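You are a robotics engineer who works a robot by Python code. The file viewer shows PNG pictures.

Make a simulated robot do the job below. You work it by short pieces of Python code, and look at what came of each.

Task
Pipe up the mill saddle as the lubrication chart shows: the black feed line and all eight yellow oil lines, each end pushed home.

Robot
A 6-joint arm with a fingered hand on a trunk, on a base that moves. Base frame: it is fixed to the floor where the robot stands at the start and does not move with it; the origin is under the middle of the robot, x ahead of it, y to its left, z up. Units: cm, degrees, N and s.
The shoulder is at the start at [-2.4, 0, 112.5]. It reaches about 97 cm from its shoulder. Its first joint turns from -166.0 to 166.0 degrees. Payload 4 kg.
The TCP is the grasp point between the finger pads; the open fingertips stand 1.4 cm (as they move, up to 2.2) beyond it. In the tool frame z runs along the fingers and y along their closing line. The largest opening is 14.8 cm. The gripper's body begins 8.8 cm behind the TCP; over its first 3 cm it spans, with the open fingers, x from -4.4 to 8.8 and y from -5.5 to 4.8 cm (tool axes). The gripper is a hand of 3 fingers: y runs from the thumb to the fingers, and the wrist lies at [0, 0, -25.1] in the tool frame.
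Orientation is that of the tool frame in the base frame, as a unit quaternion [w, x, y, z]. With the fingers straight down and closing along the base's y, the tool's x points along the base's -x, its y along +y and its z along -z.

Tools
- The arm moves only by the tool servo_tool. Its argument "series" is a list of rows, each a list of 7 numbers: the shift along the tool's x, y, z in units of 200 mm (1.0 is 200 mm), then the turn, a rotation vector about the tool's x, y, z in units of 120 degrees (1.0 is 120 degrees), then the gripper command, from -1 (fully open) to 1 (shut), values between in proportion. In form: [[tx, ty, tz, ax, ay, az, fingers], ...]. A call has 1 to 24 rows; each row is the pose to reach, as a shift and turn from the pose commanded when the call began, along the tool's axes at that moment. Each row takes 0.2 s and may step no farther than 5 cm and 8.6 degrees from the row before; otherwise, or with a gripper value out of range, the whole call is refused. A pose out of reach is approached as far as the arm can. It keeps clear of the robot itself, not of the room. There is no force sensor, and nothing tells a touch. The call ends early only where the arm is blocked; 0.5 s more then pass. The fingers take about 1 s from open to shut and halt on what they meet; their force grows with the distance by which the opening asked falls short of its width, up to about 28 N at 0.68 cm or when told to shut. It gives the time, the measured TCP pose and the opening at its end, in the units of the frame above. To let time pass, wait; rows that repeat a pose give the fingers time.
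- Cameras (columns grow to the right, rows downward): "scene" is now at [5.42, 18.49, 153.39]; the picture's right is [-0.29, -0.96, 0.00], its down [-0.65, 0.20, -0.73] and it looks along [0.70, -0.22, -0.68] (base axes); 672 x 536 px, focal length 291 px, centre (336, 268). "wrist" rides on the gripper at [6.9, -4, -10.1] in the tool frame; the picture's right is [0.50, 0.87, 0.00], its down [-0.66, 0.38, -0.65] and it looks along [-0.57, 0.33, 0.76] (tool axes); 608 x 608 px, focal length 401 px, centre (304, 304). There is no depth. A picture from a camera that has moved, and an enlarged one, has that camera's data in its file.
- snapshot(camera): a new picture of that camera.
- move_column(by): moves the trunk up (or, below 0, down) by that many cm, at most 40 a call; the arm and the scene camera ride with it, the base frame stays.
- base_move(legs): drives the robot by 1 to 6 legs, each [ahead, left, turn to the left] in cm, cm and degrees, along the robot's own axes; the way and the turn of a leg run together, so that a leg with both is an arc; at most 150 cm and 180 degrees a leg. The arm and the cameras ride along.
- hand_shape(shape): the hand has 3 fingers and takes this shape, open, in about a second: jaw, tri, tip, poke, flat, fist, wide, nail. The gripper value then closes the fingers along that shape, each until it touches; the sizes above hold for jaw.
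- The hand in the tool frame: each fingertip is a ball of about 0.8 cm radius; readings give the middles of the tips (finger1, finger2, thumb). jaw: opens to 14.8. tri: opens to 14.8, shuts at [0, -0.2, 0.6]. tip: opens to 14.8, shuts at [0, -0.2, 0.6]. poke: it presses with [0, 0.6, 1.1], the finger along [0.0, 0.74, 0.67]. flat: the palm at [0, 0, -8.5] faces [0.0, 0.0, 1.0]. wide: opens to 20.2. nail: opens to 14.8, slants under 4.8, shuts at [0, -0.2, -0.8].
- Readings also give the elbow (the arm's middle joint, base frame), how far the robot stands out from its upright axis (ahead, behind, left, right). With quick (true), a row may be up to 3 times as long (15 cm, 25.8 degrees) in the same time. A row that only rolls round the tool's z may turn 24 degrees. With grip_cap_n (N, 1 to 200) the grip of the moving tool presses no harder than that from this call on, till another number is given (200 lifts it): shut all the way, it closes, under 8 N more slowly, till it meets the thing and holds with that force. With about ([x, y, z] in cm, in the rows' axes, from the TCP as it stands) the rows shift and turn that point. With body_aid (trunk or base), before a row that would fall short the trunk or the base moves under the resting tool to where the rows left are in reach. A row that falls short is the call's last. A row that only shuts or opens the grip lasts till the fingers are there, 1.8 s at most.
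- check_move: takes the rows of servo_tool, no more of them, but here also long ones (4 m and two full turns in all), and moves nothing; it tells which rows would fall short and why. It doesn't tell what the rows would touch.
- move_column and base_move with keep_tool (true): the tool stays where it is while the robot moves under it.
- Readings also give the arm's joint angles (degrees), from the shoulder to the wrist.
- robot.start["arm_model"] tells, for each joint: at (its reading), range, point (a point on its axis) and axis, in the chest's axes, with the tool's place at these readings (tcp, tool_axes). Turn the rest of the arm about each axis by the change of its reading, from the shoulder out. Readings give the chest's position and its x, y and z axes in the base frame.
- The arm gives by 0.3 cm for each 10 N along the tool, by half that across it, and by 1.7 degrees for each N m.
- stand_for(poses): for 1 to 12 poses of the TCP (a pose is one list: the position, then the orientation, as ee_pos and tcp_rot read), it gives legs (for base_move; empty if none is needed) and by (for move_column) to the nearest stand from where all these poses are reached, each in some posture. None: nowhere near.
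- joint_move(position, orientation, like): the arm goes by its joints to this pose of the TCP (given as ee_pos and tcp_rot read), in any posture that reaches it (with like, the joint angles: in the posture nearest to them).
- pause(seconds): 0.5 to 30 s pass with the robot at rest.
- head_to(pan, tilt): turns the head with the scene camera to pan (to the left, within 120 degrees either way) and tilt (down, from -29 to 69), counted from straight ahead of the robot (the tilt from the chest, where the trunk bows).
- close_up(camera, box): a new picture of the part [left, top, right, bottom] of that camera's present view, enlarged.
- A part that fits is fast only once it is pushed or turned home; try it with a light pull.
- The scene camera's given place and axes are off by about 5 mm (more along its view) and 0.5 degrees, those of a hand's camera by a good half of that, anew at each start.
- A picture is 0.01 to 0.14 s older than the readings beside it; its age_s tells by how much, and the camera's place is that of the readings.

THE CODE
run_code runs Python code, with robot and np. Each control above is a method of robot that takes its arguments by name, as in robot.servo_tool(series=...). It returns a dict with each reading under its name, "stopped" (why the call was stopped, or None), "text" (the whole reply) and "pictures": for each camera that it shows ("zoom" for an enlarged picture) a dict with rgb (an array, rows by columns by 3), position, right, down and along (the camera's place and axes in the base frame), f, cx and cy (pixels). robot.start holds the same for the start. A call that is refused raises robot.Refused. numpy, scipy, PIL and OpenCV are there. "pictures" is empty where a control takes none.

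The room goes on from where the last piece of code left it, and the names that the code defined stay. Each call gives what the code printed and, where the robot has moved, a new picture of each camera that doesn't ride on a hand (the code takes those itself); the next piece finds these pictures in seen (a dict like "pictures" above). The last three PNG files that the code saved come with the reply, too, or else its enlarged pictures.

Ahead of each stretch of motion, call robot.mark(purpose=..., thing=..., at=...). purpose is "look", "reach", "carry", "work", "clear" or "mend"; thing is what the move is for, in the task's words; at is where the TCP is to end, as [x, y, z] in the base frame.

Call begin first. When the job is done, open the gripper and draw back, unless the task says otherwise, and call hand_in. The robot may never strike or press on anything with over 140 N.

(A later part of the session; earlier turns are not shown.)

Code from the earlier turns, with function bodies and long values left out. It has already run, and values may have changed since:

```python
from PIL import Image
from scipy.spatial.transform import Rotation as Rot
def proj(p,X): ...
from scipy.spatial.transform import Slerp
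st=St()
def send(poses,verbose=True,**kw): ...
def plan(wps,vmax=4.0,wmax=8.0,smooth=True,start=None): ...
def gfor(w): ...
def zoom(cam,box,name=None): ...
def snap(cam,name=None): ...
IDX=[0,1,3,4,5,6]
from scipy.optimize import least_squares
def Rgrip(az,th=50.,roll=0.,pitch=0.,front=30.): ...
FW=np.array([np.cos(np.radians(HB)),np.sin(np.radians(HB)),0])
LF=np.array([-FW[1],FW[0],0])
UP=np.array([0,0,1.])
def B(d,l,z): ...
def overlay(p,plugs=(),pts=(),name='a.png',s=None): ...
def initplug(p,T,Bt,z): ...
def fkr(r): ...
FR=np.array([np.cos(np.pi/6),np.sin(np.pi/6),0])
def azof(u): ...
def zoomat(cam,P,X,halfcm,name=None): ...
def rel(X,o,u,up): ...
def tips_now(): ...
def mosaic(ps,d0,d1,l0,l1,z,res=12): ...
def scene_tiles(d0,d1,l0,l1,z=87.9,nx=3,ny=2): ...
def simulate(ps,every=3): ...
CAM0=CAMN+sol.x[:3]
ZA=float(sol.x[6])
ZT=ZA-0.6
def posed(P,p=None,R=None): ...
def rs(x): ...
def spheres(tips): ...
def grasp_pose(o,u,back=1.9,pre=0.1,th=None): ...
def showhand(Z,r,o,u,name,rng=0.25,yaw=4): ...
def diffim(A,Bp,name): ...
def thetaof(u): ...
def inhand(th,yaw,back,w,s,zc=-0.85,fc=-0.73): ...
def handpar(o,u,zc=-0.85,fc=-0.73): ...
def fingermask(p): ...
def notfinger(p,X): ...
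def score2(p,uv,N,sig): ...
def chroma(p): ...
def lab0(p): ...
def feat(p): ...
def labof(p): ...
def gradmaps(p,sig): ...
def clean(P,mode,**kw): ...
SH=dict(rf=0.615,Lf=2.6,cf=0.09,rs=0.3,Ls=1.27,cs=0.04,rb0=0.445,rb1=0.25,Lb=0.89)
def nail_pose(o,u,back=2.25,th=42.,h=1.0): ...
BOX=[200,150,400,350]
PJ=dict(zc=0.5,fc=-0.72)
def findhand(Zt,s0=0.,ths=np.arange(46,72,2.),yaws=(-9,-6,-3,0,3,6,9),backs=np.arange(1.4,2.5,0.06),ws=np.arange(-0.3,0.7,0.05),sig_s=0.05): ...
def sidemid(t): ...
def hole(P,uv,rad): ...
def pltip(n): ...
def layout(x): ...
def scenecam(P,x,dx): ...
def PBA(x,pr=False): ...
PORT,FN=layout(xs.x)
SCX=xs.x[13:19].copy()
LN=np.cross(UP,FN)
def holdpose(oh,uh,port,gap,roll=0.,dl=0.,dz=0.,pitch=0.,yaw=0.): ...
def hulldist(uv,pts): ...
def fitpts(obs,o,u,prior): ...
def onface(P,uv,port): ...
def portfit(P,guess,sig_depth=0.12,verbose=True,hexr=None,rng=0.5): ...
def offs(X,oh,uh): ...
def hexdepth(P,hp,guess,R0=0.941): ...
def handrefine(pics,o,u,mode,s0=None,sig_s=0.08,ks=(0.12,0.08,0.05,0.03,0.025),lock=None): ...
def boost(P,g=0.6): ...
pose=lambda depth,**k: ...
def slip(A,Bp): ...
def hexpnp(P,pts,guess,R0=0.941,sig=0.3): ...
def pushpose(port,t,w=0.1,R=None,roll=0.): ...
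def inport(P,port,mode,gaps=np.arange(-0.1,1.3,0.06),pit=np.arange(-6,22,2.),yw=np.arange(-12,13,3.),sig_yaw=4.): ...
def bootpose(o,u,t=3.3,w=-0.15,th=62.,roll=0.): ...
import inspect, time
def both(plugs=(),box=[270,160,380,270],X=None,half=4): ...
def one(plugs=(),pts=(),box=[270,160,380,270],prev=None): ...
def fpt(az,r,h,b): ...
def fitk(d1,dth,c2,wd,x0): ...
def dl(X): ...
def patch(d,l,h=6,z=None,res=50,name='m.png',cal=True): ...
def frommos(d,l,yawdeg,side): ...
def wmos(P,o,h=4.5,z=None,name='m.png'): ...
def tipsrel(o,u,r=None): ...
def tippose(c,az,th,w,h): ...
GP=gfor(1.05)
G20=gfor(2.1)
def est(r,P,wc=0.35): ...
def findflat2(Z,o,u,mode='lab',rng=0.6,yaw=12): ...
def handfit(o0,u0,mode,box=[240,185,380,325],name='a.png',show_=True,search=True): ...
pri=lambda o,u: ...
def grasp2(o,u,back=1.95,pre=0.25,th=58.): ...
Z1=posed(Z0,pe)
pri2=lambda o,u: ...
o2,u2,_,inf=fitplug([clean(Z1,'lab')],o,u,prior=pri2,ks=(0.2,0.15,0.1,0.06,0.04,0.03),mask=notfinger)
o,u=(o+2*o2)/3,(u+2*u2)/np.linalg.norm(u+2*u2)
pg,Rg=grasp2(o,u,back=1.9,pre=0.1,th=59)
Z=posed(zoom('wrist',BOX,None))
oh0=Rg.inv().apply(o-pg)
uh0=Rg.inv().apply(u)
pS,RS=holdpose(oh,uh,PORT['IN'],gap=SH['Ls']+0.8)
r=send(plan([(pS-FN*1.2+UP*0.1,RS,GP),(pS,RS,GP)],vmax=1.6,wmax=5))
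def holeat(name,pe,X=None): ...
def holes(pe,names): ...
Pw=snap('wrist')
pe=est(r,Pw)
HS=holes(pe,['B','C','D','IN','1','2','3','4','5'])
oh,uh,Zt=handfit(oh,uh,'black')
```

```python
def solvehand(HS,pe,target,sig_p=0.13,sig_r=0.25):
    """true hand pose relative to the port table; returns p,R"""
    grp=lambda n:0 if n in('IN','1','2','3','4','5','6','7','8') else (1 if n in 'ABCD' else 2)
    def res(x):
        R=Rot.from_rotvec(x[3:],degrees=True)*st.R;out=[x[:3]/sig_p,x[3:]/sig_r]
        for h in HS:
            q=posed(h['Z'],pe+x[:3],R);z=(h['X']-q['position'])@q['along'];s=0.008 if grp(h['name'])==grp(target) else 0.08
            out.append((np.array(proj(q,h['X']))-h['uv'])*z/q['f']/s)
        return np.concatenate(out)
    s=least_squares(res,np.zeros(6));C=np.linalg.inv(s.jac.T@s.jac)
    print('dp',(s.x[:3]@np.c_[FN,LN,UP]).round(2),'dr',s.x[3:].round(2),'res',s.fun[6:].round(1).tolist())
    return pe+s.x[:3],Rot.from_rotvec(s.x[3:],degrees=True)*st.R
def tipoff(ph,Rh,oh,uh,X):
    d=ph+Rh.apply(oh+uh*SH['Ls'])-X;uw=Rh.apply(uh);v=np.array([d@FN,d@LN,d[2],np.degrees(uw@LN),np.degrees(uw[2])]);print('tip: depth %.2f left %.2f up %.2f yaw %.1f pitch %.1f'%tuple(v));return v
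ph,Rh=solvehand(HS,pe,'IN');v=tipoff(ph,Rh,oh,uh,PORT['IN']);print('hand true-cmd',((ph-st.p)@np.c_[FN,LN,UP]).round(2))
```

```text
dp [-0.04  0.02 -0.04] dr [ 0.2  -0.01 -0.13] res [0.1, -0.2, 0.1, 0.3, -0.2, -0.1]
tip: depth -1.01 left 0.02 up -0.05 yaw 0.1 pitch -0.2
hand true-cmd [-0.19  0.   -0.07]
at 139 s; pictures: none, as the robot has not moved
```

```python
robot.mark(purpose='work',thing='black feed line end into IN',at=(st.p+FN*1.7).tolist())
pA=st.p+UP*0.04-LN*0.02;RA=st.R
r=send([(pA+FN*0.5,RA,GP),(pA+FN*0.9,RA,GP),(pA+FN*1.15,RA,GP)])
Ztp=Zt
def look(names,target,mode):
    global oh,uh,Zt,ph,Rh,pe,HS
    Pw=snap('wrist');pe=est(r,Pw);HS=[h for h in holes(pe,names) if 0.93<h['ratio']<1.1 and h['occ']<0.02];print([(h['name'],round(h['ratio'],2)) for h in HS])
    ph,Rh=solvehand(HS,pe,target)
    oh,uh,Zt=handfit(oh,uh,mode);return tipoff(ph,Rh,oh,uh,PORT[target])
v=look(['2','3','4'],'IN','black')
```

```text
t 140.2 pos [80.92, 4.82, 94.33] w 1.3 tips [[0.93, 0.47, 0.44], [-1.07, 0.69, 0.61], [0.04, -1.25, 0.49]] j [-14.0, 33.8, 0.0, 115.5, 21.5, -35.3, 48.3] stop None
  err [-0.13  0.01 -0.13] [0.34 0.04 0.09]
[('2', np.float64(1.03)), ('3', np.float64(1.02)), ('4', np.float64(1.02))]
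dp [-0.03  0.04 -0.08] dr [ 0.19 -0.01 -0.19] res [0.0, -0.0, 0.3, -0.3, -0.4, 0.3]
s0 0.05 th,yaw,back,w,s [55.95  1.38  1.75 -0.29  0.04] {'good': 51, 'spigot': 11, 'of': 56} [51, 51, 45, 43, 40, 31]
tip: depth 0.22 left -0.01 up -0.01 yaw -0.8 pitch 1.2
at 140 s; pictures: scene, a.png
```

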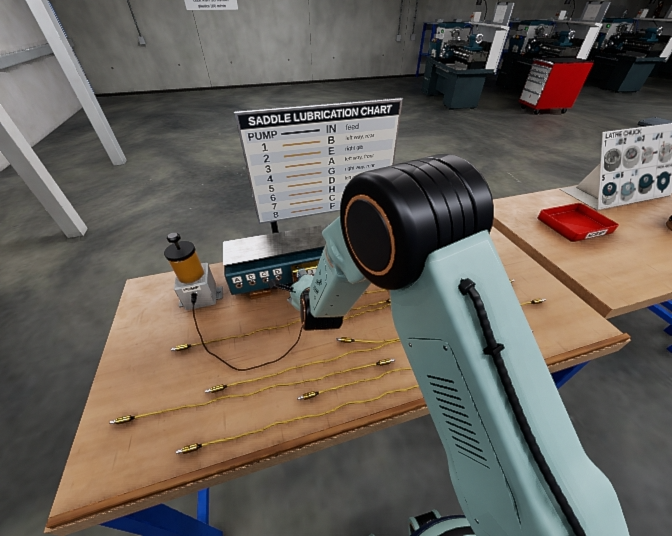

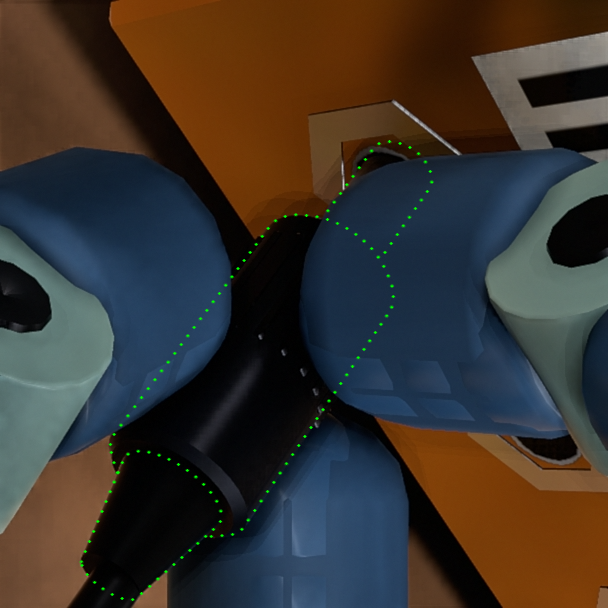

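```python
r=send([(pA+FN*1.5,RA,GP),(pA+FN*1.8,RA,GP)])
v=look(['2','3','4'],'IN','black')
```

```text
t 141.0 pos [81.33, 4.79, 94.3] w 1.28 tips [[0.91, 0.55, 0.33], [-1.16, 0.74, 0.61], [0.04, -1.25, 0.49]] j [-13.9, 34.1, 0.0, 114.7, 21.7, -34.8, 48.0] stop None
  err [-0.37  0.06 -0.16] [ 0.35  0.14 -0.2 ]
[('2', np.float64(1.03)), ('3', np.float64(1.03)), ('4', np.float64(1.02))]
dp [-0.13 -0.01 -0.08] dr [ 0.15 -0.   -0.21] res [-0.0, -0.0, 0.3, -0.2, -0.3, 0.2]
s0 0.06 th,yaw,back,w,s [55.39  0.74  1.68 -0.22  0.05] {'good': 52, 'spigot': 11, 'of': 56} [52, 51, 51, 50, 44, 33]
tip: depth 0.53 left -0.03 up -0.02 yaw -0.2 pitch 1.8
at 141 s; pictures: scene, a.png
```

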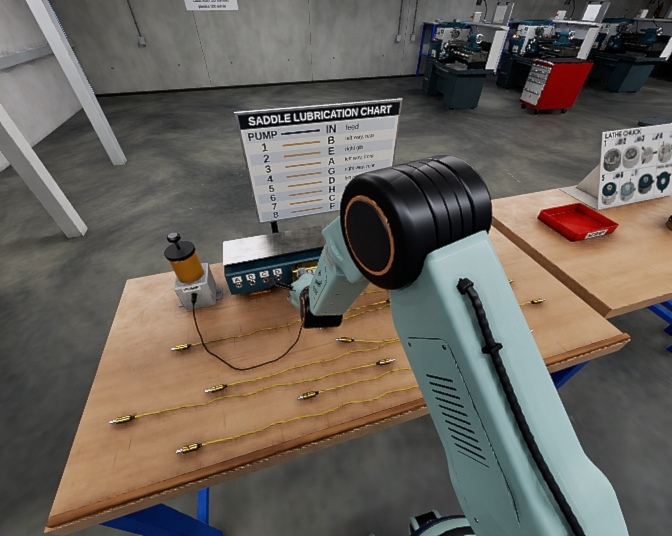

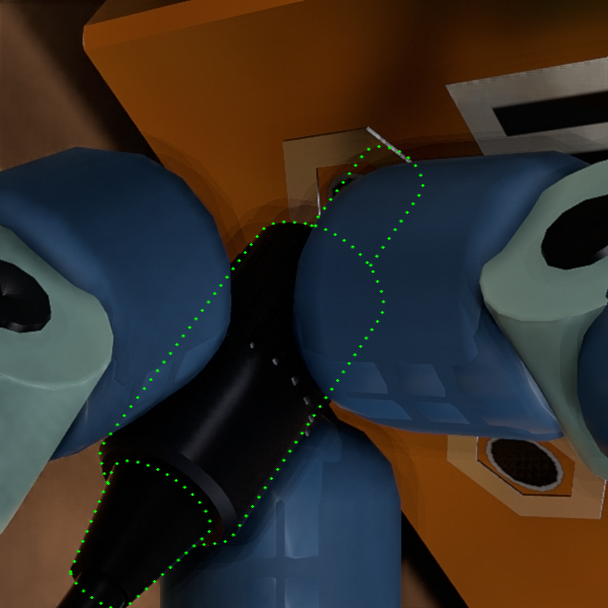

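```python
Xp=PORT['IN'];gap=SH['Ls']-v[0]
def sagged(X,gap,sag,yaw=0.):
    u=(np.c_[FN,LN,UP]@Rot.from_euler('ZY',[yaw,-sag],degrees=True).as_matrix())[:,0];return X-u*gap,u
off=np.array([0,0,-0.08])   # true minus commanded, unloaded
def bootp(o,u,t=3.25,w=-0.15,th=62.):
    R=Rgrip(azof(FN),th);c=o-u*t+UP*w
    return c-R.apply(-0.5*FR+[0,0,0.55])-off,R
oi,ui=sagged(Xp,gap,3.)
pb,Rb=bootp(oi,ui)
robot.mark(purpose='reach',thing='boot of the black feed line end at IN',at=pb.tolist())
p1=pA+FN*1.45
mid=Slerp([0,1],Rot.concatenate([RA,Rb]))
r=send([(p1,RA,GP),(p1,RA,G20),((p1+pb)/2,mid(0.5),G20),(pb,Rb,G20)],grip_cap_n=200)
Pw=snap('wrist');pe=est(r,Pw);HS=[h for h in holes(pe,['1','2','3','4']) if 0.93<h['ratio']<1.1 and h['occ']<0.02];ph,Rh=solvehand(HS,pe,'IN');print(ph-st.p)
Z=posed(zoom('wrist',[250,170,390,310],None),ph,Rh)
oi,ui=inport(Z,Xp,'black',gaps=np.arange(0.3,1.2,0.06),pit=np.arange(-4,16,2.),yw=np.arange(-9,10,3.))
overlay(Z,[(oi,ui)],[Xp],'a.png');
```

```text
t 143.0 pos [79.43, 5.0, 94.34] w 2.07 tips [[1.57, 0.96, 0.47], [-1.63, 0.93, 0.63], [-0.01, -1.8, 0.64]] j [-15.1, 34.8, 0.0, 119.9, 20.4, -45.4, 51.1] stop None
  err [-0.1   0.05  0.1 ] [ 0.21  0.05 -0.04]
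dp [-0.03  0.01 -0.06] dr [ 0.16 -0.   -0.13] res [0.1, 0.1, 0.1, -0.3, -0.2, 0.3]
[-0.09  0.03  0.01]
gap 0.80 sag 4.5 yaw 0.8 {'n': 175, 'good': 49, 'rms': 0.006738528455092868} 0.178
at 143 s; pictures: scene, a.png
```

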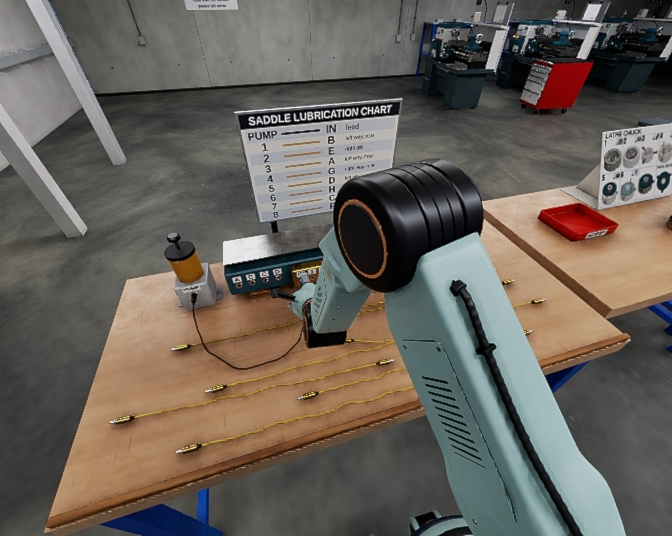

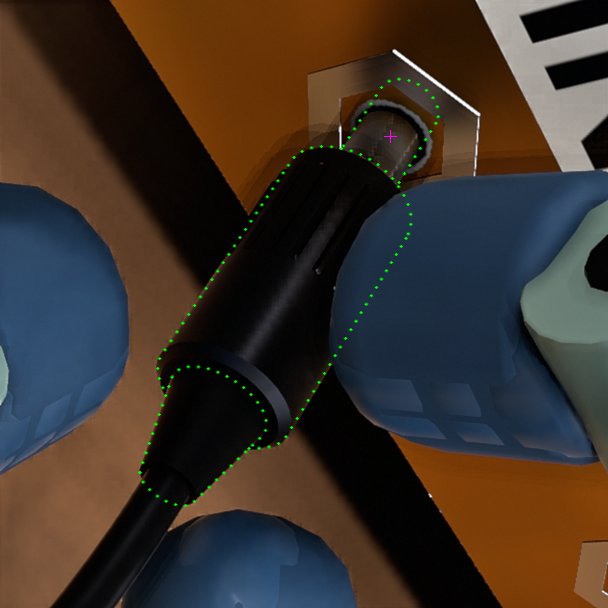

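```python
off=ph-st.p;off=off-FN*(off@FN)
pb,Rb=bootp(oi,ui);G05=gfor(0.5)
robot.mark(purpose='work',thing='black feed line end into IN',at=bootp(Xp,FN,t=3.0,w=0)[0].tolist())
r=send([(pb,Rb,G20),(pb,Rb,G05)],grip_cap_n=6)
time.sleep(0.3);print(np.round(rel(st.p+off+st.R.apply(tips_now()),oi,ui,UP),2).tolist())
Z=posed(zoom('wrist',[250,170,390,310],None),st.p+off)
overlay(Z,[(oi,ui)],[Xp],'a.png');
```

```text
t 144.5 pos [79.41, 4.86, 94.06] w 0.85 tips [[0.98, 0.52, 0.47], [-0.74, 0.45, 0.37], [0.01, -1.1, 0.47]] j [-14.9, 35.1, 0.0, 120.0, 20.1, -45.8, 51.4] stop None
  err [-0.06 -0.02  0.03] [ 0.21  0.05 -0.04]
[[-2.47, 0.03, 1.17], [-3.39, -0.77, -0.07], [-3.29, 0.95, -0.17]]
at 144 s; pictures: scene, a.png
```

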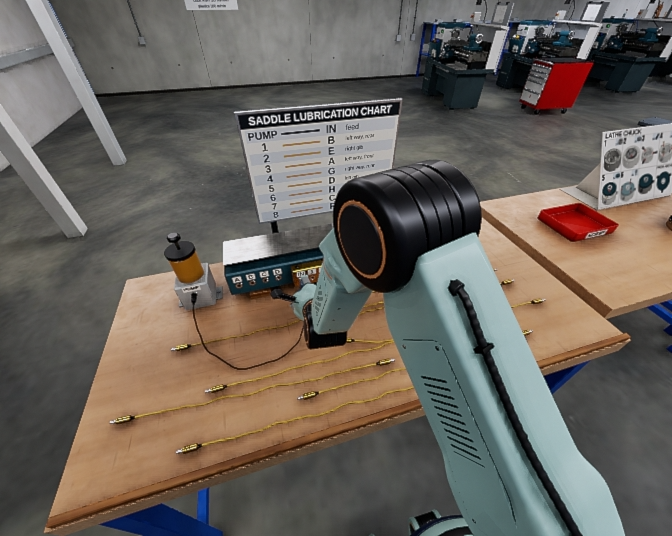

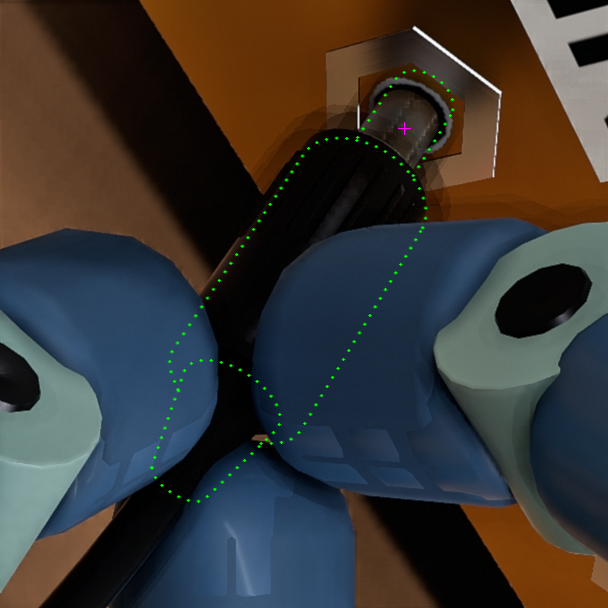

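```python
def PT(t,w=0.0): return bootp(Xp,FN,t=t,w=w)[0]
r=send([(PT(3.95,-0.1),Rb,G05),(PT(3.55),Rb,G05),(PT(3.15),Rb,G05),(PT(2.8),Rb,G05),(PT(2.5),Rb,G05)])
def homelook(names,target,mode,fit=True):
    global ph,Rh,Z
    Pw=snap('wrist');pe=est(r,Pw,0.0);HS=[h for h in holes(pe,names) if 0.93<h['ratio']<1.1 and h['occ']<0.02]
    ph,Rh=solvehand(HS,pe,target);X=PORT[target]
    print([h['name'] for h in HS],'lag',((ph-st.p)@np.c_[FN,LN,UP]).round(2),'tips',np.round(rel(ph+Rh.apply(tips_now()),X,FN,UP),2).tolist())
    Z=posed(zoom('wrist',[255,170,385,300],None),ph,Rh)
    a=overlay(Z,[(X,FN)],[],None);Image.fromarray(np.hstack([np.asarray(Z['rgb']).astype(np.uint8),a])).save('a.png')
homelook(['1','2','3','4'],'IN','black')
```

```text
t 145.9 pos [80.48, 4.76, 94.53] w 0.78 tips [[0.65, 0.4, 0.37], [-0.78, 0.34, 0.29], [0.05, -1.0, 0.42]] j [-14.6, 35.1, 0.0, 117.7, 20.7, -43.3, 50.3] stop None
  err [-0.52  0.02  0.03] [ 0.1   0.28 -0.16]
Traceback (most recent call last):
  File "code137", line 5, in homelook
    Pw=snap('wrist');pe=est(r,Pw,0.0);HS=[h for h in holes(pe,names) if 0.93<h['ratio']<1.1 and h['occ']<0.02]
                        ~~~^^^^^^^^^^
  File "code120", line 5, in est
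    e=np.mean([np.array(r['ee_pos']),tcp_from(P)[0],fkr(r)[0]],0);return st.p*wc+e*(1-wc)
                                                    ~~~^^^
  File "code15", line 4, in fkr
    def fkr(r): return fk(np.array(r['joint angles'])[IDX],np.array(r['chest position']),np.array(r['chest axes']).T)
                       ~~^^^^^^^^^^^^^^^^^^^^^^^^^^^^^^^^^^^^^^^^^^^^^^^^^^^^^^^^^^^^^^^^^^^^^^^^^^^^^^^^^^^^^^^^^^^^
  File "code7", line 12, in fk
    pts.append(Rc@(R@PT[i]+t)+pc)
                     ~~^^^
TypeError: 'function' object is not subscriptable
at 146 s; pictures: scene
```

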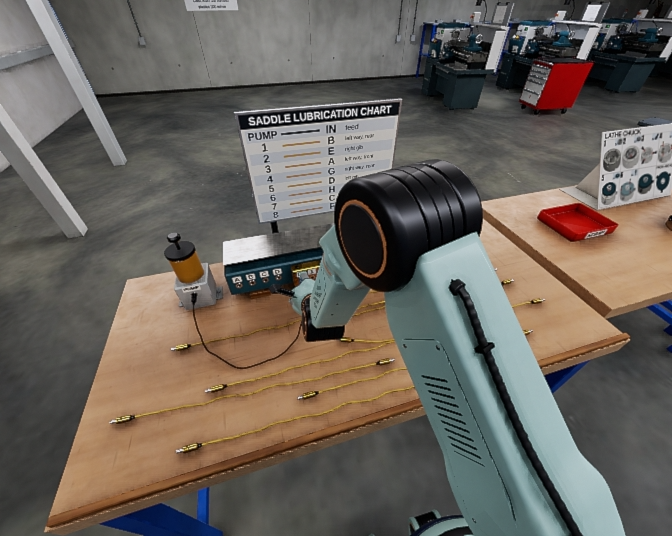

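```python
am=robot.start['arm_model']
PT=np.array(am['point'])[IDX]
def pushat(t,w=0.0): return bootp(Xp,FN,t=t,w=w)[0]
print(fkr(r)[0],r['ee_pos'])
homelook(['1','2','3','4'],'IN','black')
```

```text
[80.57  4.75 94.54] [80.48, 4.76, 94.53]
dp [-0.12  0.05 -0.08] dr [-0.13  0.04 -0.16] res [0.6, 0.2, -1.6, -0.7, 0.9, 0.5]
['2', '3', '4'] lag [-0.61 -0.01 -0.03] tips [[-2.66, 0.02, 1.15], [-3.28, -0.67, -0.04], [-3.17, 0.86, -0.05]]
at 146 s; pictures: scene, a.png
```

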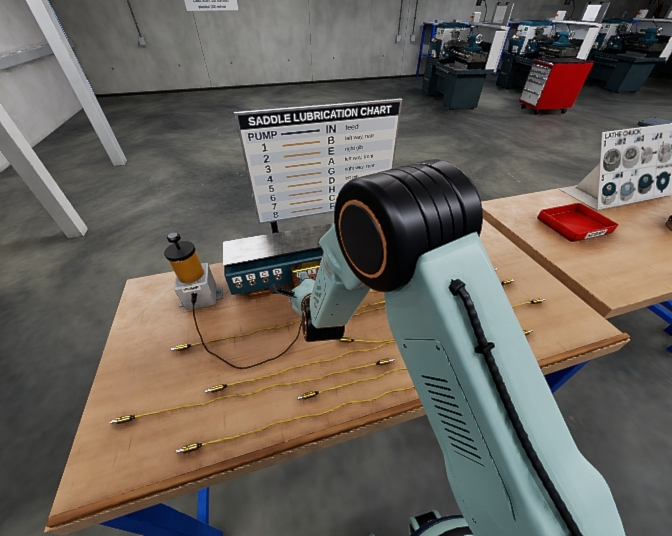

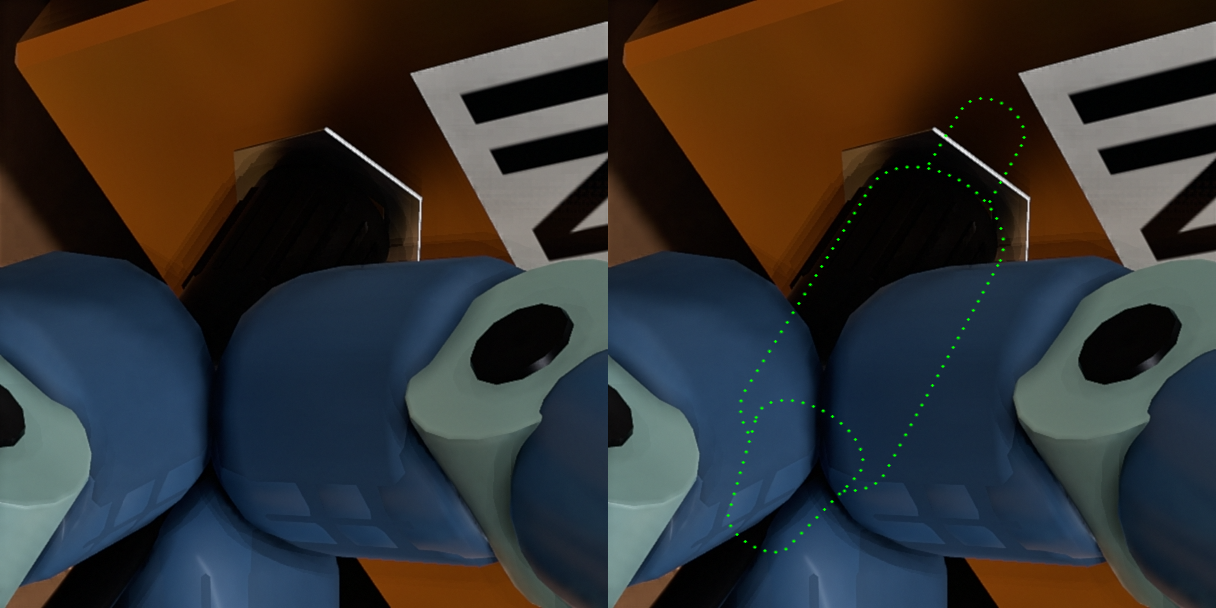

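```python
robot.mark(purpose='work',thing='black feed line end in IN (light pull)',at=pushat(3.65).tolist())
r=send([(pushat(3.05),Rb,G05),(pushat(3.4),Rb,G05),(pushat(3.65),Rb,G05)])
homelook(['1','2','3','4'],'IN','black')
ps_=scene_tiles(44,88,-62,66,nx=4);m=mosaic([scenecam(p,SCX,0) for p in ps_],44,88,-62,66,ZT+0.3,10);Image.fromarray(np.asarray(m).astype(np.uint8)).save('m2.png')
Pw=snap('wrist','w.png')
```

```text
t 147.0 pos [80.16, 4.74, 94.43] w 0.53 tips [[0.65, 0.4, 0.37], [-0.71, 0.39, 0.51], [-0.02, -0.98, 0.49]] j [-14.7, 34.8, 0.0, 118.9, 20.3, -44.6, 50.9] stop None
  err [ 0.3  -0.15 -0.07] [ 0.23 -0.16 -0.26]
dp [-0.03  0.01 -0.05] dr [ 0.11 -0.   -0.08] res [0.2, -0.1, -0.2, 0.1]
['2', '3'] lag [ 0.22 -0.08 -0.02] tips [[-2.93, -0.1, 1.17], [-3.45, -0.77, 0.06], [-3.43, 0.65, -0.03]]
at 147 s; pictures: scene, a.png, m2.png, w.png
```

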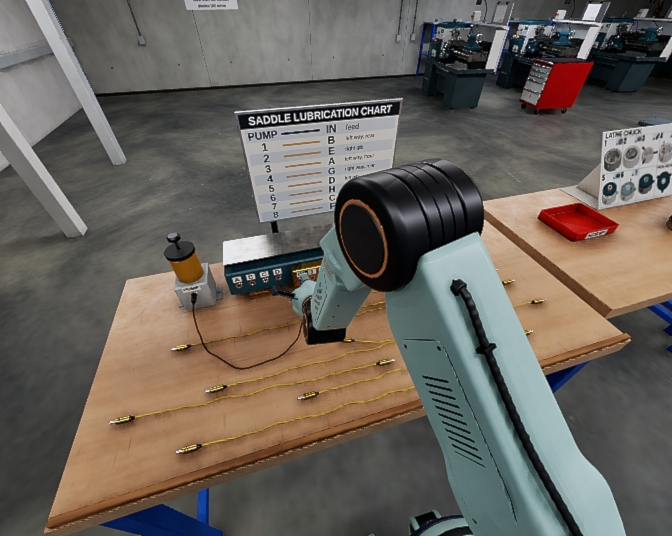

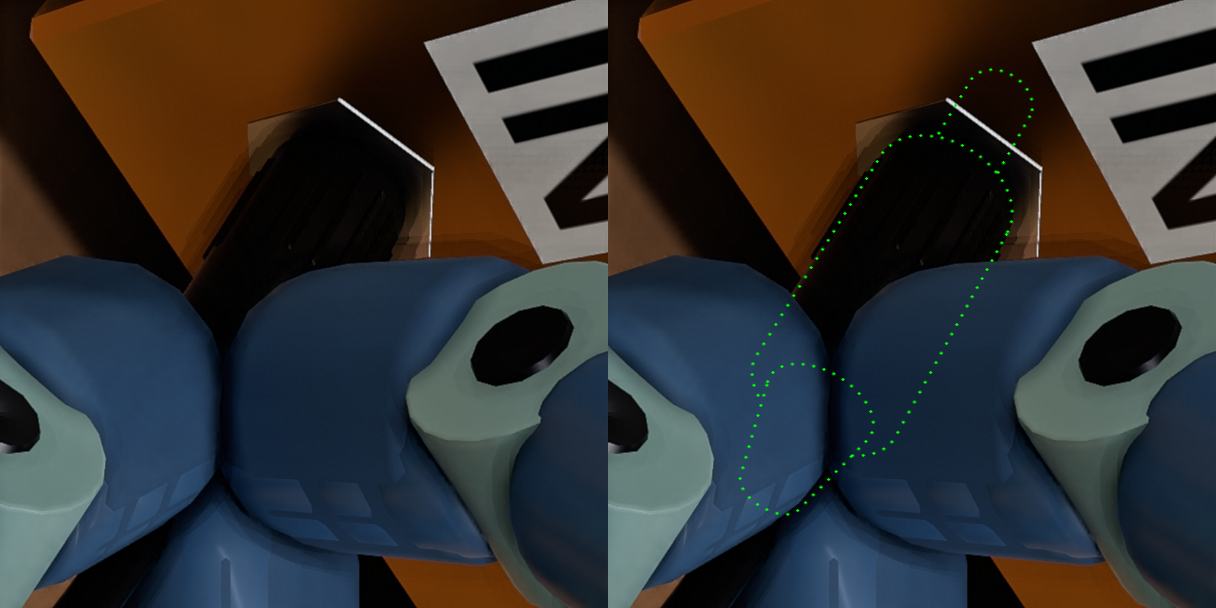

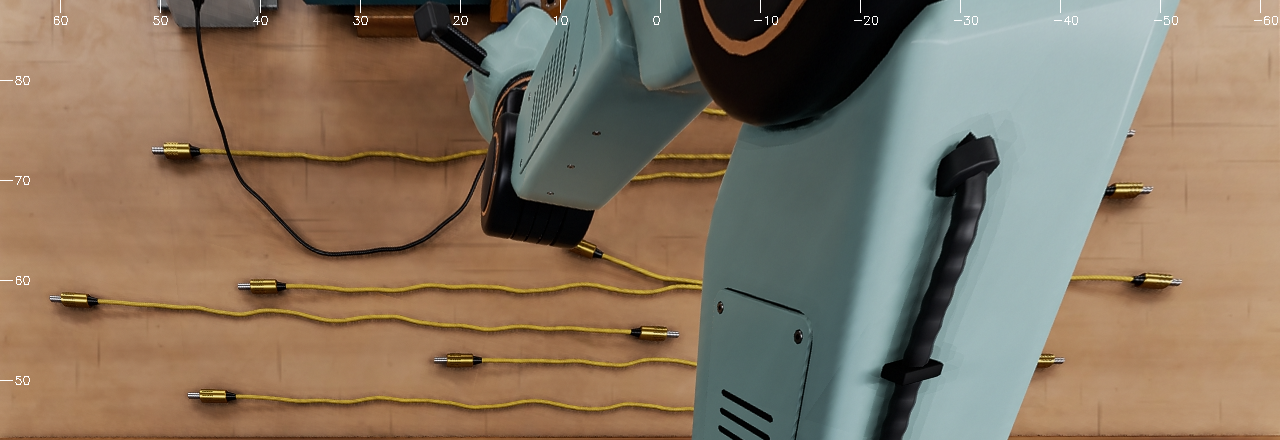

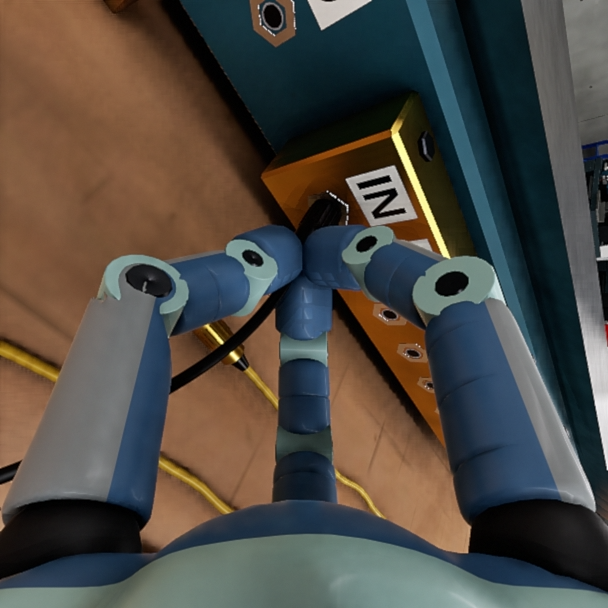

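```python
DONE=['PUMP','IN']
def handspheres(p,R,w):
    Rr=w/2+0.75;S=[]
    for azf in(30,150,270):
        pts=[(Rr,0,0.8),(1.65+0.8*Rr,1.78,0.9),(3.95+0.42*Rr,4.5,1.0),(3.5,9.0,1.2)]
        for (r0_,h0,a0),(r1_,h1,a1) in zip(pts[:-1],pts[1:]):
            for f in(0,.33,.66,1): S.append((*fpt(azf,r0_+(r1_-r0_)*f,h0+(h1-h0)*f,0),a0+(a1-a0)*f))
    for zz in(-9.8,-12,-15,-18):
        for an in np.radians(np.arange(0,360,30)): S.append((3.9*np.cos(an),3.9*np.sin(an),zz,1.0))
    S.append((0,0,-25,7));S.append((*(CAM0+[0.3,-0.2,-0.6]),1.9))
    S=np.array(S);return p+R.apply(S[:,:3]),S[:,3]
dM=PORT['4']@FN;dS=PORT['D']@FN
def boxd(X,lo,hi): return np.linalg.norm(np.maximum(np.maximum(lo-X,X-hi),0),axis=1)
def clearance(poses,skip=()):
    best={}
    for k,(p,R,g) in enumerate(poses):
        X,rad=handspheres(p,R,(1-g)*7.4);Y=X@np.c_[FN,LN,UP]
        ds={'manifold':boxd(Y,np.array([dM,PORT['8']@LN-2.2,92.2]),np.array([dS,PORT['IN']@LN+2.2,97.3]))-rad,
            'saddle':boxd(Y,np.array([dS,PORT['H']@LN-3.5,88]),np.array([dS+15,PORT['A']@LN+3.5,101]))-rad,
            'pump':boxd(Y,np.array([PORT['PUMP']@FN,PORT['PUMP']@LN-4.5,88]),np.array([dS+10,PORT['PUMP']@LN+4.5,112]))-rad}
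        for n in DONE:
            if n in skip: continue
            c=PORT[n];t=np.clip((c-X)@FN,0,3.2);ds['plug'+n]=np.linalg.norm(X-(c-np.outer(t,FN)),axis=1)-rad-np.where(t<2.7,0.62,0.35)
        for n,dv in ds.items():
            if dv.min()<best.get(n,(3,))[0]: best[n]=(round(float(dv.min()),2),k,int(dv.argmin()))
    print('clear',best)
o,u=initplug(Z1,(160,66),(362,350),ZA)
o,u=findflat2(Z1,o,u,'gold',rng=0.3,yaw=6);print(dl(o),azof(u));overlay(Z1,[(o,u)],name='a.png')
def grasp3(o,u,back=1.95,pre=0.2,th=58.,yaw=0.,side=0.):
    R=Rgrip(azof(u)+yaw,th);c=np.array(o)-np.array(u)*back+np.cross(UP,u)*side;c[2]=ZT+0.8-pre
    return c-R.apply(-0.72*FR+[0,0,0.55]),R
for yaw in(0,-5,-10):
    pg,Rg=grasp3(o,u,yaw=yaw);print(yaw,end=' ');clearance([(pg+UP*z,Rg,G20) for z in(0,1,2.5)])
```

```text
len 4.839152179085306
good [84, 83, 83, 62, 61, 60, 59, 59, 46] score 0.218
[78.14 14.29 88.64] 79.24691129575702
0 clear {'manifold': (-0.33, 2, 19), 'saddle': (1.68, 0, 84), 'plugIN': (0.79, 2, 0)}
-5 clear {'manifold': (0.11, 2, 19), 'saddle': (2.85, 0, 19), 'plugIN': (0.73, 2, 0)}
-10 clear {'manifold': (0.57, 2, 19), 'plugIN': (0.68, 2, 0)}
at 147 s; pictures: a.png
```

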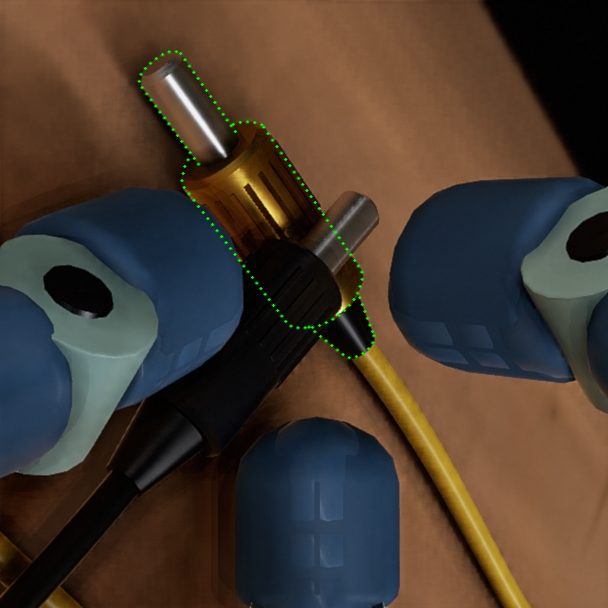

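```python
YAW=-8.
pg,Rg=grasp3(o,u,yaw=YAW)
p0=st.p.copy();R0=st.R;mid=Slerp([0,1],Rot.concatenate([R0,Rg]))
wps=[(p0-FN*1.2+UP*2.4,R0,G20),(p0-FN*3.5+UP*4.5-LN*2.5,mid(0.3),G20),(pg+UP*7-FW*3-LF*1.0,mid(0.85),G20),(pg+UP*3-FW*1.2,Rg,G20),(pg+UP*1.1,Rg,G20)]
ps=plan(wps,vmax=3.0,wmax=8.0,start=(p0,R0,G20));simulate(ps,4);clearance(ps[2:])
```

```text
0 [-15.  32. 121.  21. -44.  50.] 0.0 
4 [  3.  26. 124. -42. -43.  76.] 0.0 
8 [ 13.  36. 104. -94. -57.  98.] 0.0 
12 [  12.   53.   79. -111.  -68.  104.] 0.0 
rows 13 max joint step 18.2
clear {'manifold': (0.95, 10, 21), 'plugIN': (1.14, 10, 2)}
at 147 s; pictures: none, as the robot has not moved
```

```python
ps=plan(wps,vmax=3.0,wmax=6.5,start=(p0,R0,G20))
robot.mark(purpose='clear',thing='black feed line end in IN',at=wps[0][0].tolist())
r=send([(p0,R0,G20)],verbose=False,grip_cap_n=200)
robot.mark(purpose='reach',thing='yellow oil line for 6-H, left end',at=(pg+UP*1.1).tolist())
r=send(ps)
def hoverfit(o,u,mode='gold',rng=0.6,yaw=12,mos=True):
    global Z,pe,Pw
    Z0=zoom('wrist',BOX,None);pe=est(r,Z0);Z=posed(Z0,pe);print('est-cmd',(pe-st.p).round(2))
    o2,u2=findflat2(Z,o,u,mode,rng,yaw);print(dl(o2),round(azof(u2),1),'moved',(rel(o2,o,u,UP)).round(2))
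    a=overlay(Z,[(o2,u2)],name=None);Pw=snap('wrist');Image.fromarray(np.hstack([a,np.asarray(Pw['rgb']).astype(np.uint8)])).save('a.png');return o2,u2
o,u=hoverfit(o,u)
```

```text
t 151.4 pos [78.91, 2.11, 90.76] w 2.23 tips [[1.67, 0.88, 0.56], [-1.6, 0.91, 0.57], [-0.09, -1.92, 0.59]] j [12.2, 52.8, 0.0, 79.4, -110.7, -67.6, 104.4] stop None
  err [-0.03 -0.    0.11] [ 0.07 -0.18 -0.  ]
est-cmd [ 0.05 -0.02  0.11]
good [57, 55, 54, 44, 42, 39, 28, 21, 20] score 0.217
[77.87 14.22 88.64] 79.2 moved [[-0.09  0.26 -0.  ]]
at 151 s; pictures: scene, a.png
```

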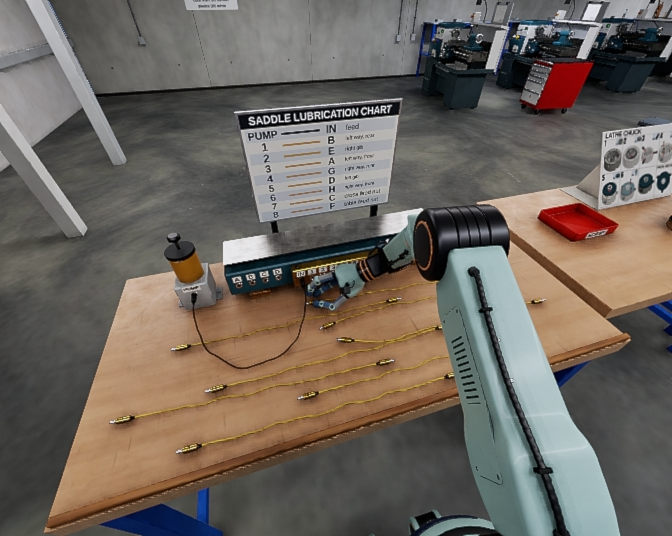

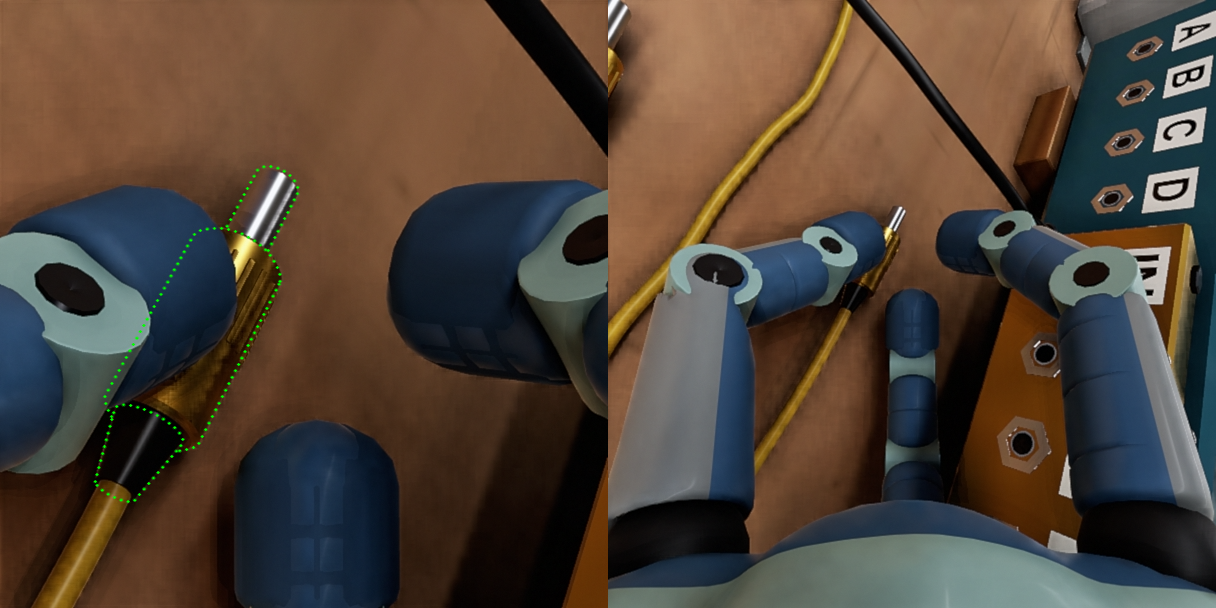

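```python
def pinch(o,u,yaw=0.,side=0.,back=1.95,pre=0.25,press=0.35,cap=3,gopen=None,thing='yellow oil line end'):
    global r,pg,Rg,oh0,uh0,Z
    d=(pe-st.p)*0.7;gopen=gopen or st.g
    pg,Rg=grasp3(o,u,back=back,pre=pre,yaw=yaw,side=side);pg=pg-d
    robot.mark(purpose='reach',thing=thing,at=pg.tolist())
    r=send([(pg+UP*0.45,Rg,gopen),(pg,Rg,gopen),(pg,Rg,GP),(pg-UP*press,Rg,GP)],grip_cap_n=cap)
    Z0=zoom('wrist',BOX,None);p_=est(r,Z0,0.0);Z=posed(Z0,p_);t=tips_now()
    print('lag',(p_-st.p).round(2),'tips',np.round(rel(p_+st.R.apply(t),o,u,UP),2).tolist(),'half',round(np.linalg.norm(t[1]-t[2])/2,2))
    oh0=Rg.inv().apply(o-p_);uh0=Rg.inv().apply(u);overlay(Z,[(o,u)],name='a.png')
pinch(o,u,yaw=-5,thing='yellow oil line for 6-H, left end')
```

```text
t 152.9 pos [78.44, 2.11, 89.56] w 1.34 tips [[0.8, 0.38, 0.44], [-1.12, 1.17, 0.6], [0.05, -1.11, 0.47]] j [12.4, 55.4, 0.0, 76.4, -112.9, -69.8, 103.7] stop None
  err [-0.19  0.02  0.49] [ 0.33 -0.38  0.08]
lag [-0.17 -0.08  0.49] tips [[-1.31, 0.18, 1.45], [-1.95, -1.27, 0.25], [-2.01, 1.16, 0.25]] half 1.22
at 153 s; pictures: scene, a.png
```

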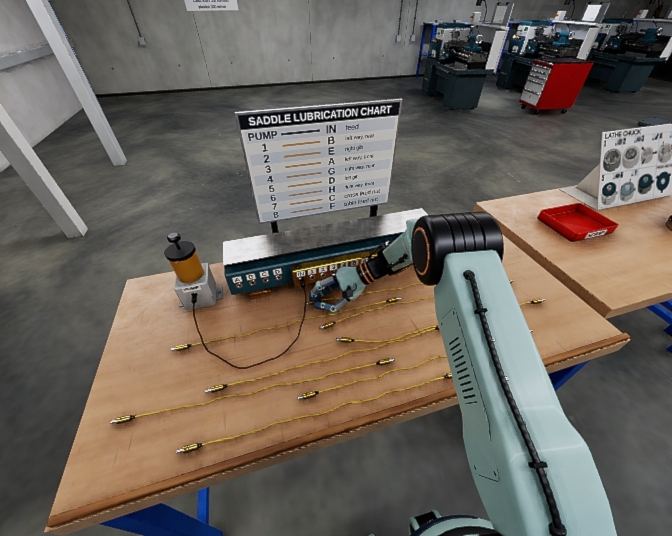

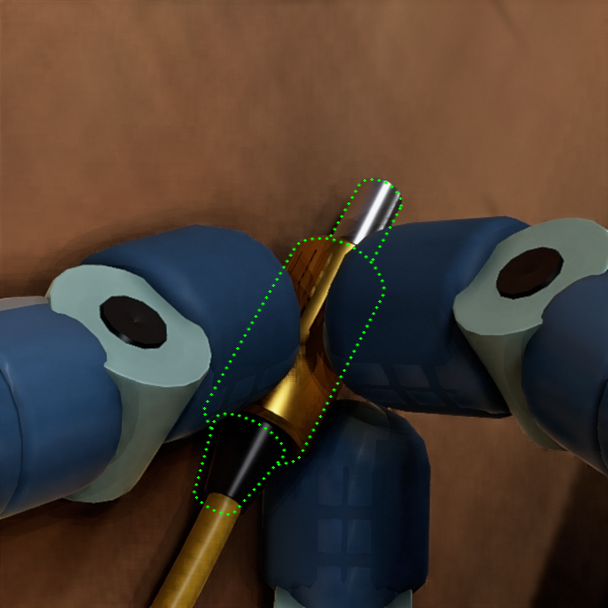

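```python
robot.mark(purpose='carry',thing='yellow oil line for 6-H, left end to port 6',at=(pg+UP*2).tolist())
r=send([(pg+UP*0.3,Rg,GP),(pg+UP*1.0-FW*0.2,Rg,GP),(pg+UP*1.8-FW*0.7,Rg,GP)])
print(np.round(handpar(oh0,uh0,**PJ),2))
oh,uh,Zt=handfit(oh0,uh0,'gold')
def wrel(oh,uh):
    t=tips_now();up=np.cross(uh,np.cross(FR,uh));up/=np.linalg.norm(up);a=rel(t,oh,uh,up);print('tips rel plug',np.round(a,2).tolist());return a
wrel(oh,uh);
```

```text
t 153.9 pos [77.95, 2.24, 91.04] w 1.38 tips [[0.8, 0.38, 0.44], [-1.22, 0.83, 0.64], [0.04, -1.34, 0.53]] j [12.4, 52.5, 0.0, 79.2, -113.0, -69.6, 103.8] stop None
  err [ 0.01  0.06 -0.18] [-0.04 -0.24  0.07]
[58.01 -5.    2.1   0.04  0.19]
s0 0.03 th,yaw,back,w,s [61.98 -1.3   2.21  0.24  0.04] {'good': 84, 'spigot': 20, 'of': 90} [84, 84, 46, 46, 40, 30]
tips rel plug [[-1.52, 0.11, 1.65], [-2.11, -1.22, 0.23], [-2.14, 1.25, 0.29]]
at 154 s; pictures: scene, a.png
```

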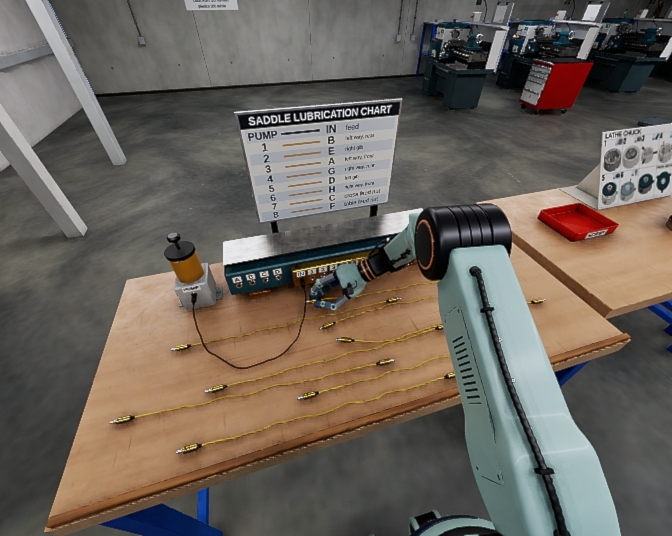

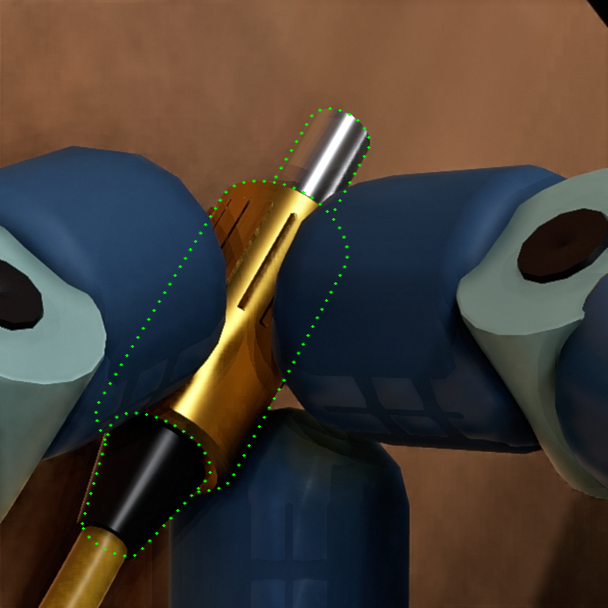

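```python
TGT='6'
pS,RS=holdpose(oh,uh,PORT[TGT],gap=SH['Ls']+0.9)
mid=Slerp([0,1],Rot.concatenate([st.R,RS]))
wps=[(st.p+UP*3.5-FW*3-LF*1.5,mid(0.12),GP),(B(72,3,99),mid(0.6),GP),(pS-FN*3.5+UP*1.5,RS,GP),(pS,RS,GP)]
ps=plan(wps,vmax=2.5,wmax=7);simulate(ps,5);clearance(ps)
robot.mark(purpose='carry',thing='yellow oil line for 6-H, left end to port 6',at=pS.tolist())
r=send(ps[:9],grip_cap_n=1.5)
oh,uh,Zt=handfit(oh,uh,'gold');wrel(oh,uh);
```

```text
0 [  13.   50.   84. -111.  -68.  103.] 0.0 
5 [ 18.  32. 115. -82. -54.  90.] 0.0 
10 [ 15.  26. 129. -37. -48.  73.] 0.0 
15 [ 10.  33. 122. -12. -45.  65.] 0.0 
rows 16 max joint step 10.4
clear {'manifold': (2.25, 0, 19), 'plugIN': (2.51, 0, 0)}
t 156.2 pos [71.89, -6.87, 98.8] w 1.16 tips [[0.92, 0.61, 0.37], [-1.22, 0.83, 0.64], [0.06, -1.38, 0.51]] j [17.8, 25.5, 0.0, 126.4, -57.5, -49.1, 81.2] stop None
  err [-0.08  0.22  0.1 ] [ 0.22  0.19 -0.02]
s0 0.02 th,yaw,back,w,s [57.93 -0.45  2.23  0.33  0.03] {'good': 95, 'spigot': 35, 'of': 102} [95, 94, 77, 73, 68, 38]
tips rel plug [[-1.36, -0.01, 1.86], [-2.13, -1.22, 0.29], [-2.13, 1.24, 0.3]]
at 156 s; pictures: scene, a.png
```

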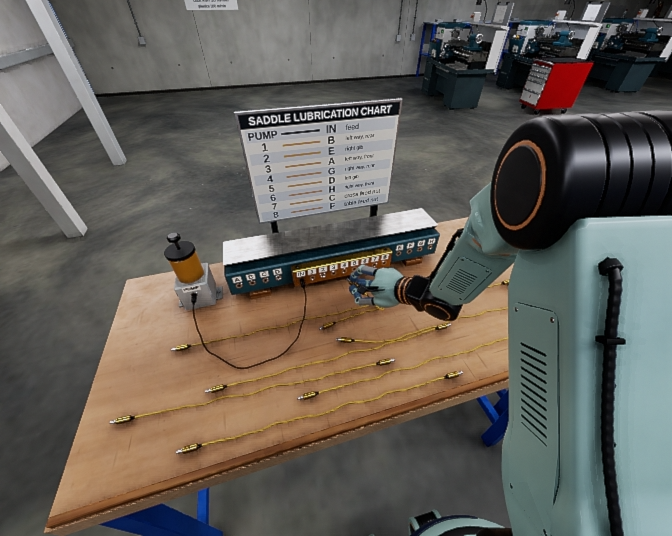

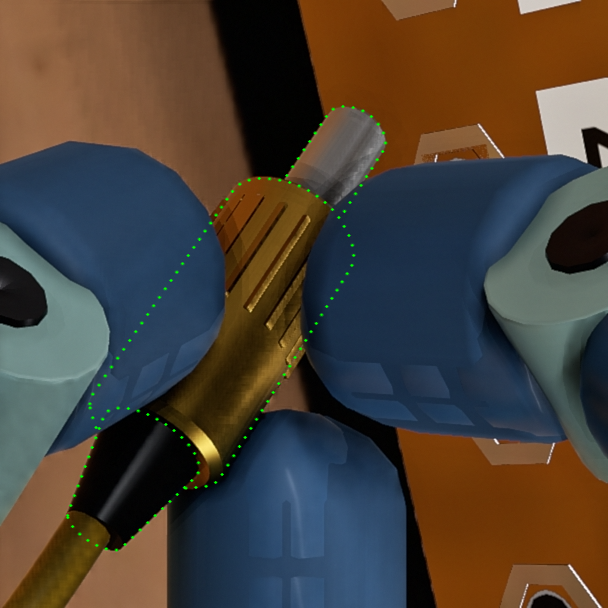

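```python
pS,RS=holdpose(oh,uh,PORT[TGT],gap=SH['Ls']+0.8)
ps=plan([(pS-FN*3+UP*1.2,RS,GP),(pS,RS,GP)],vmax=2.6,wmax=8);clearance(ps)
r=send(ps)
MAN=['IN','1','2','3','4','5','6','7','8']
def near(t):
    allp=['A','B','C','D']+MAN+['E','F','G','H'];i=allp.index(t);return [n for n in allp[max(0,i-3):i+6] if n not in DONE]
v=look(near(TGT),TGT,'gold');wrel(oh,uh);print('true-cmd',((ph-st.p)@np.c_[FN,LN,UP]).round(2))
```

```text
clear {'manifold': (2.37, 6, 0)}
t 158.0 pos [76.99, -13.84, 94.99] w 1.21 tips [[1.12, 0.56, 0.44], [-1.09, 0.67, 0.62], [0.06, -1.38, 0.51]] j [10.3, 31.4, 0.0, 120.7, -14.1, -38.1, 67.4] stop None
  err [-0.02  0.18 -0.03] [ 0.01  0.03 -0.17]
[('4', np.float64(1.01)), ('5', np.float64(1.01)), ('6', np.float64(1.01)), ('8', np.float64(1.02))]
dp [-0.01  0.2   0.02] dr [ 0.11 -0.02 -0.02] res [-0.0, -0.1, 0.1, -0.0, -0.0, 0.1, -0.0, 0.0]
s0 -0.08 th,yaw,back,w,s [37.02 -8.87  2.03  0.19 -0.08] {'good': 26, 'spigot': 23, 'of': 32} [26, 25, 24, 21, 16, 8]
tip: depth -1.23 left 0.93 up 1.33 yaw 8.4 pitch 20.2
tips rel plug [[-0.48, -0.08, 1.4], [-2.26, -1.11, 0.28], [-1.78, 1.14, -0.12]]
true-cmd [-0.04  0.34  0.01]
at 158 s; pictures: scene, a.png
```

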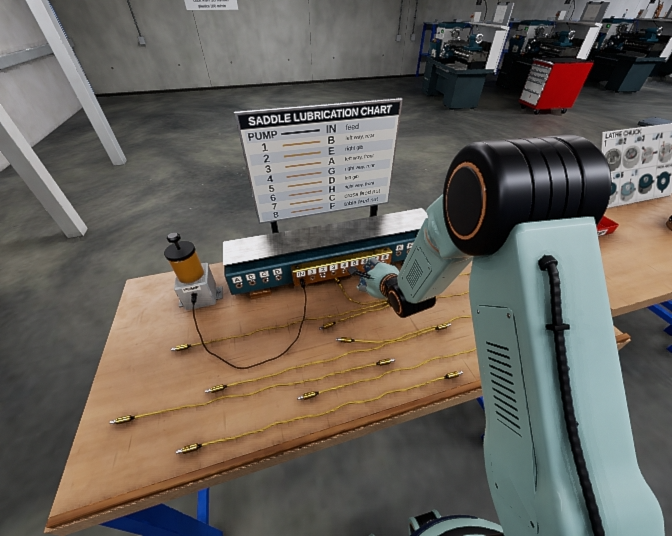

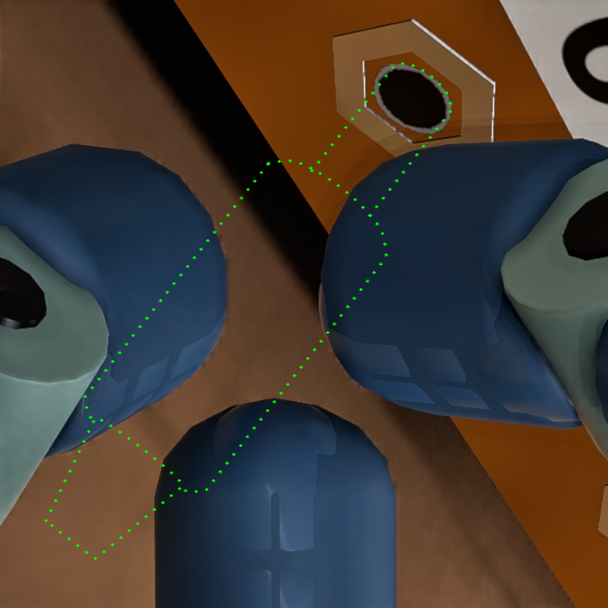

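```python
Pw=snap('wrist','w.png')
ps_=scene_tiles(44,88,-40,40,nx=3);m=mosaic([scenecam(p,SCX,0) for p in ps_],44,88,-40,40,ZT+0.3,14);Image.fromarray(np.asarray(m).astype(np.uint8)).save('m2.png')
Ps=snap('scene');zoomat('scene',Ps,B(76,0,90),12,'s.png');
```

```text
at 158 s; pictures: w.png, m2.png, s.png
```

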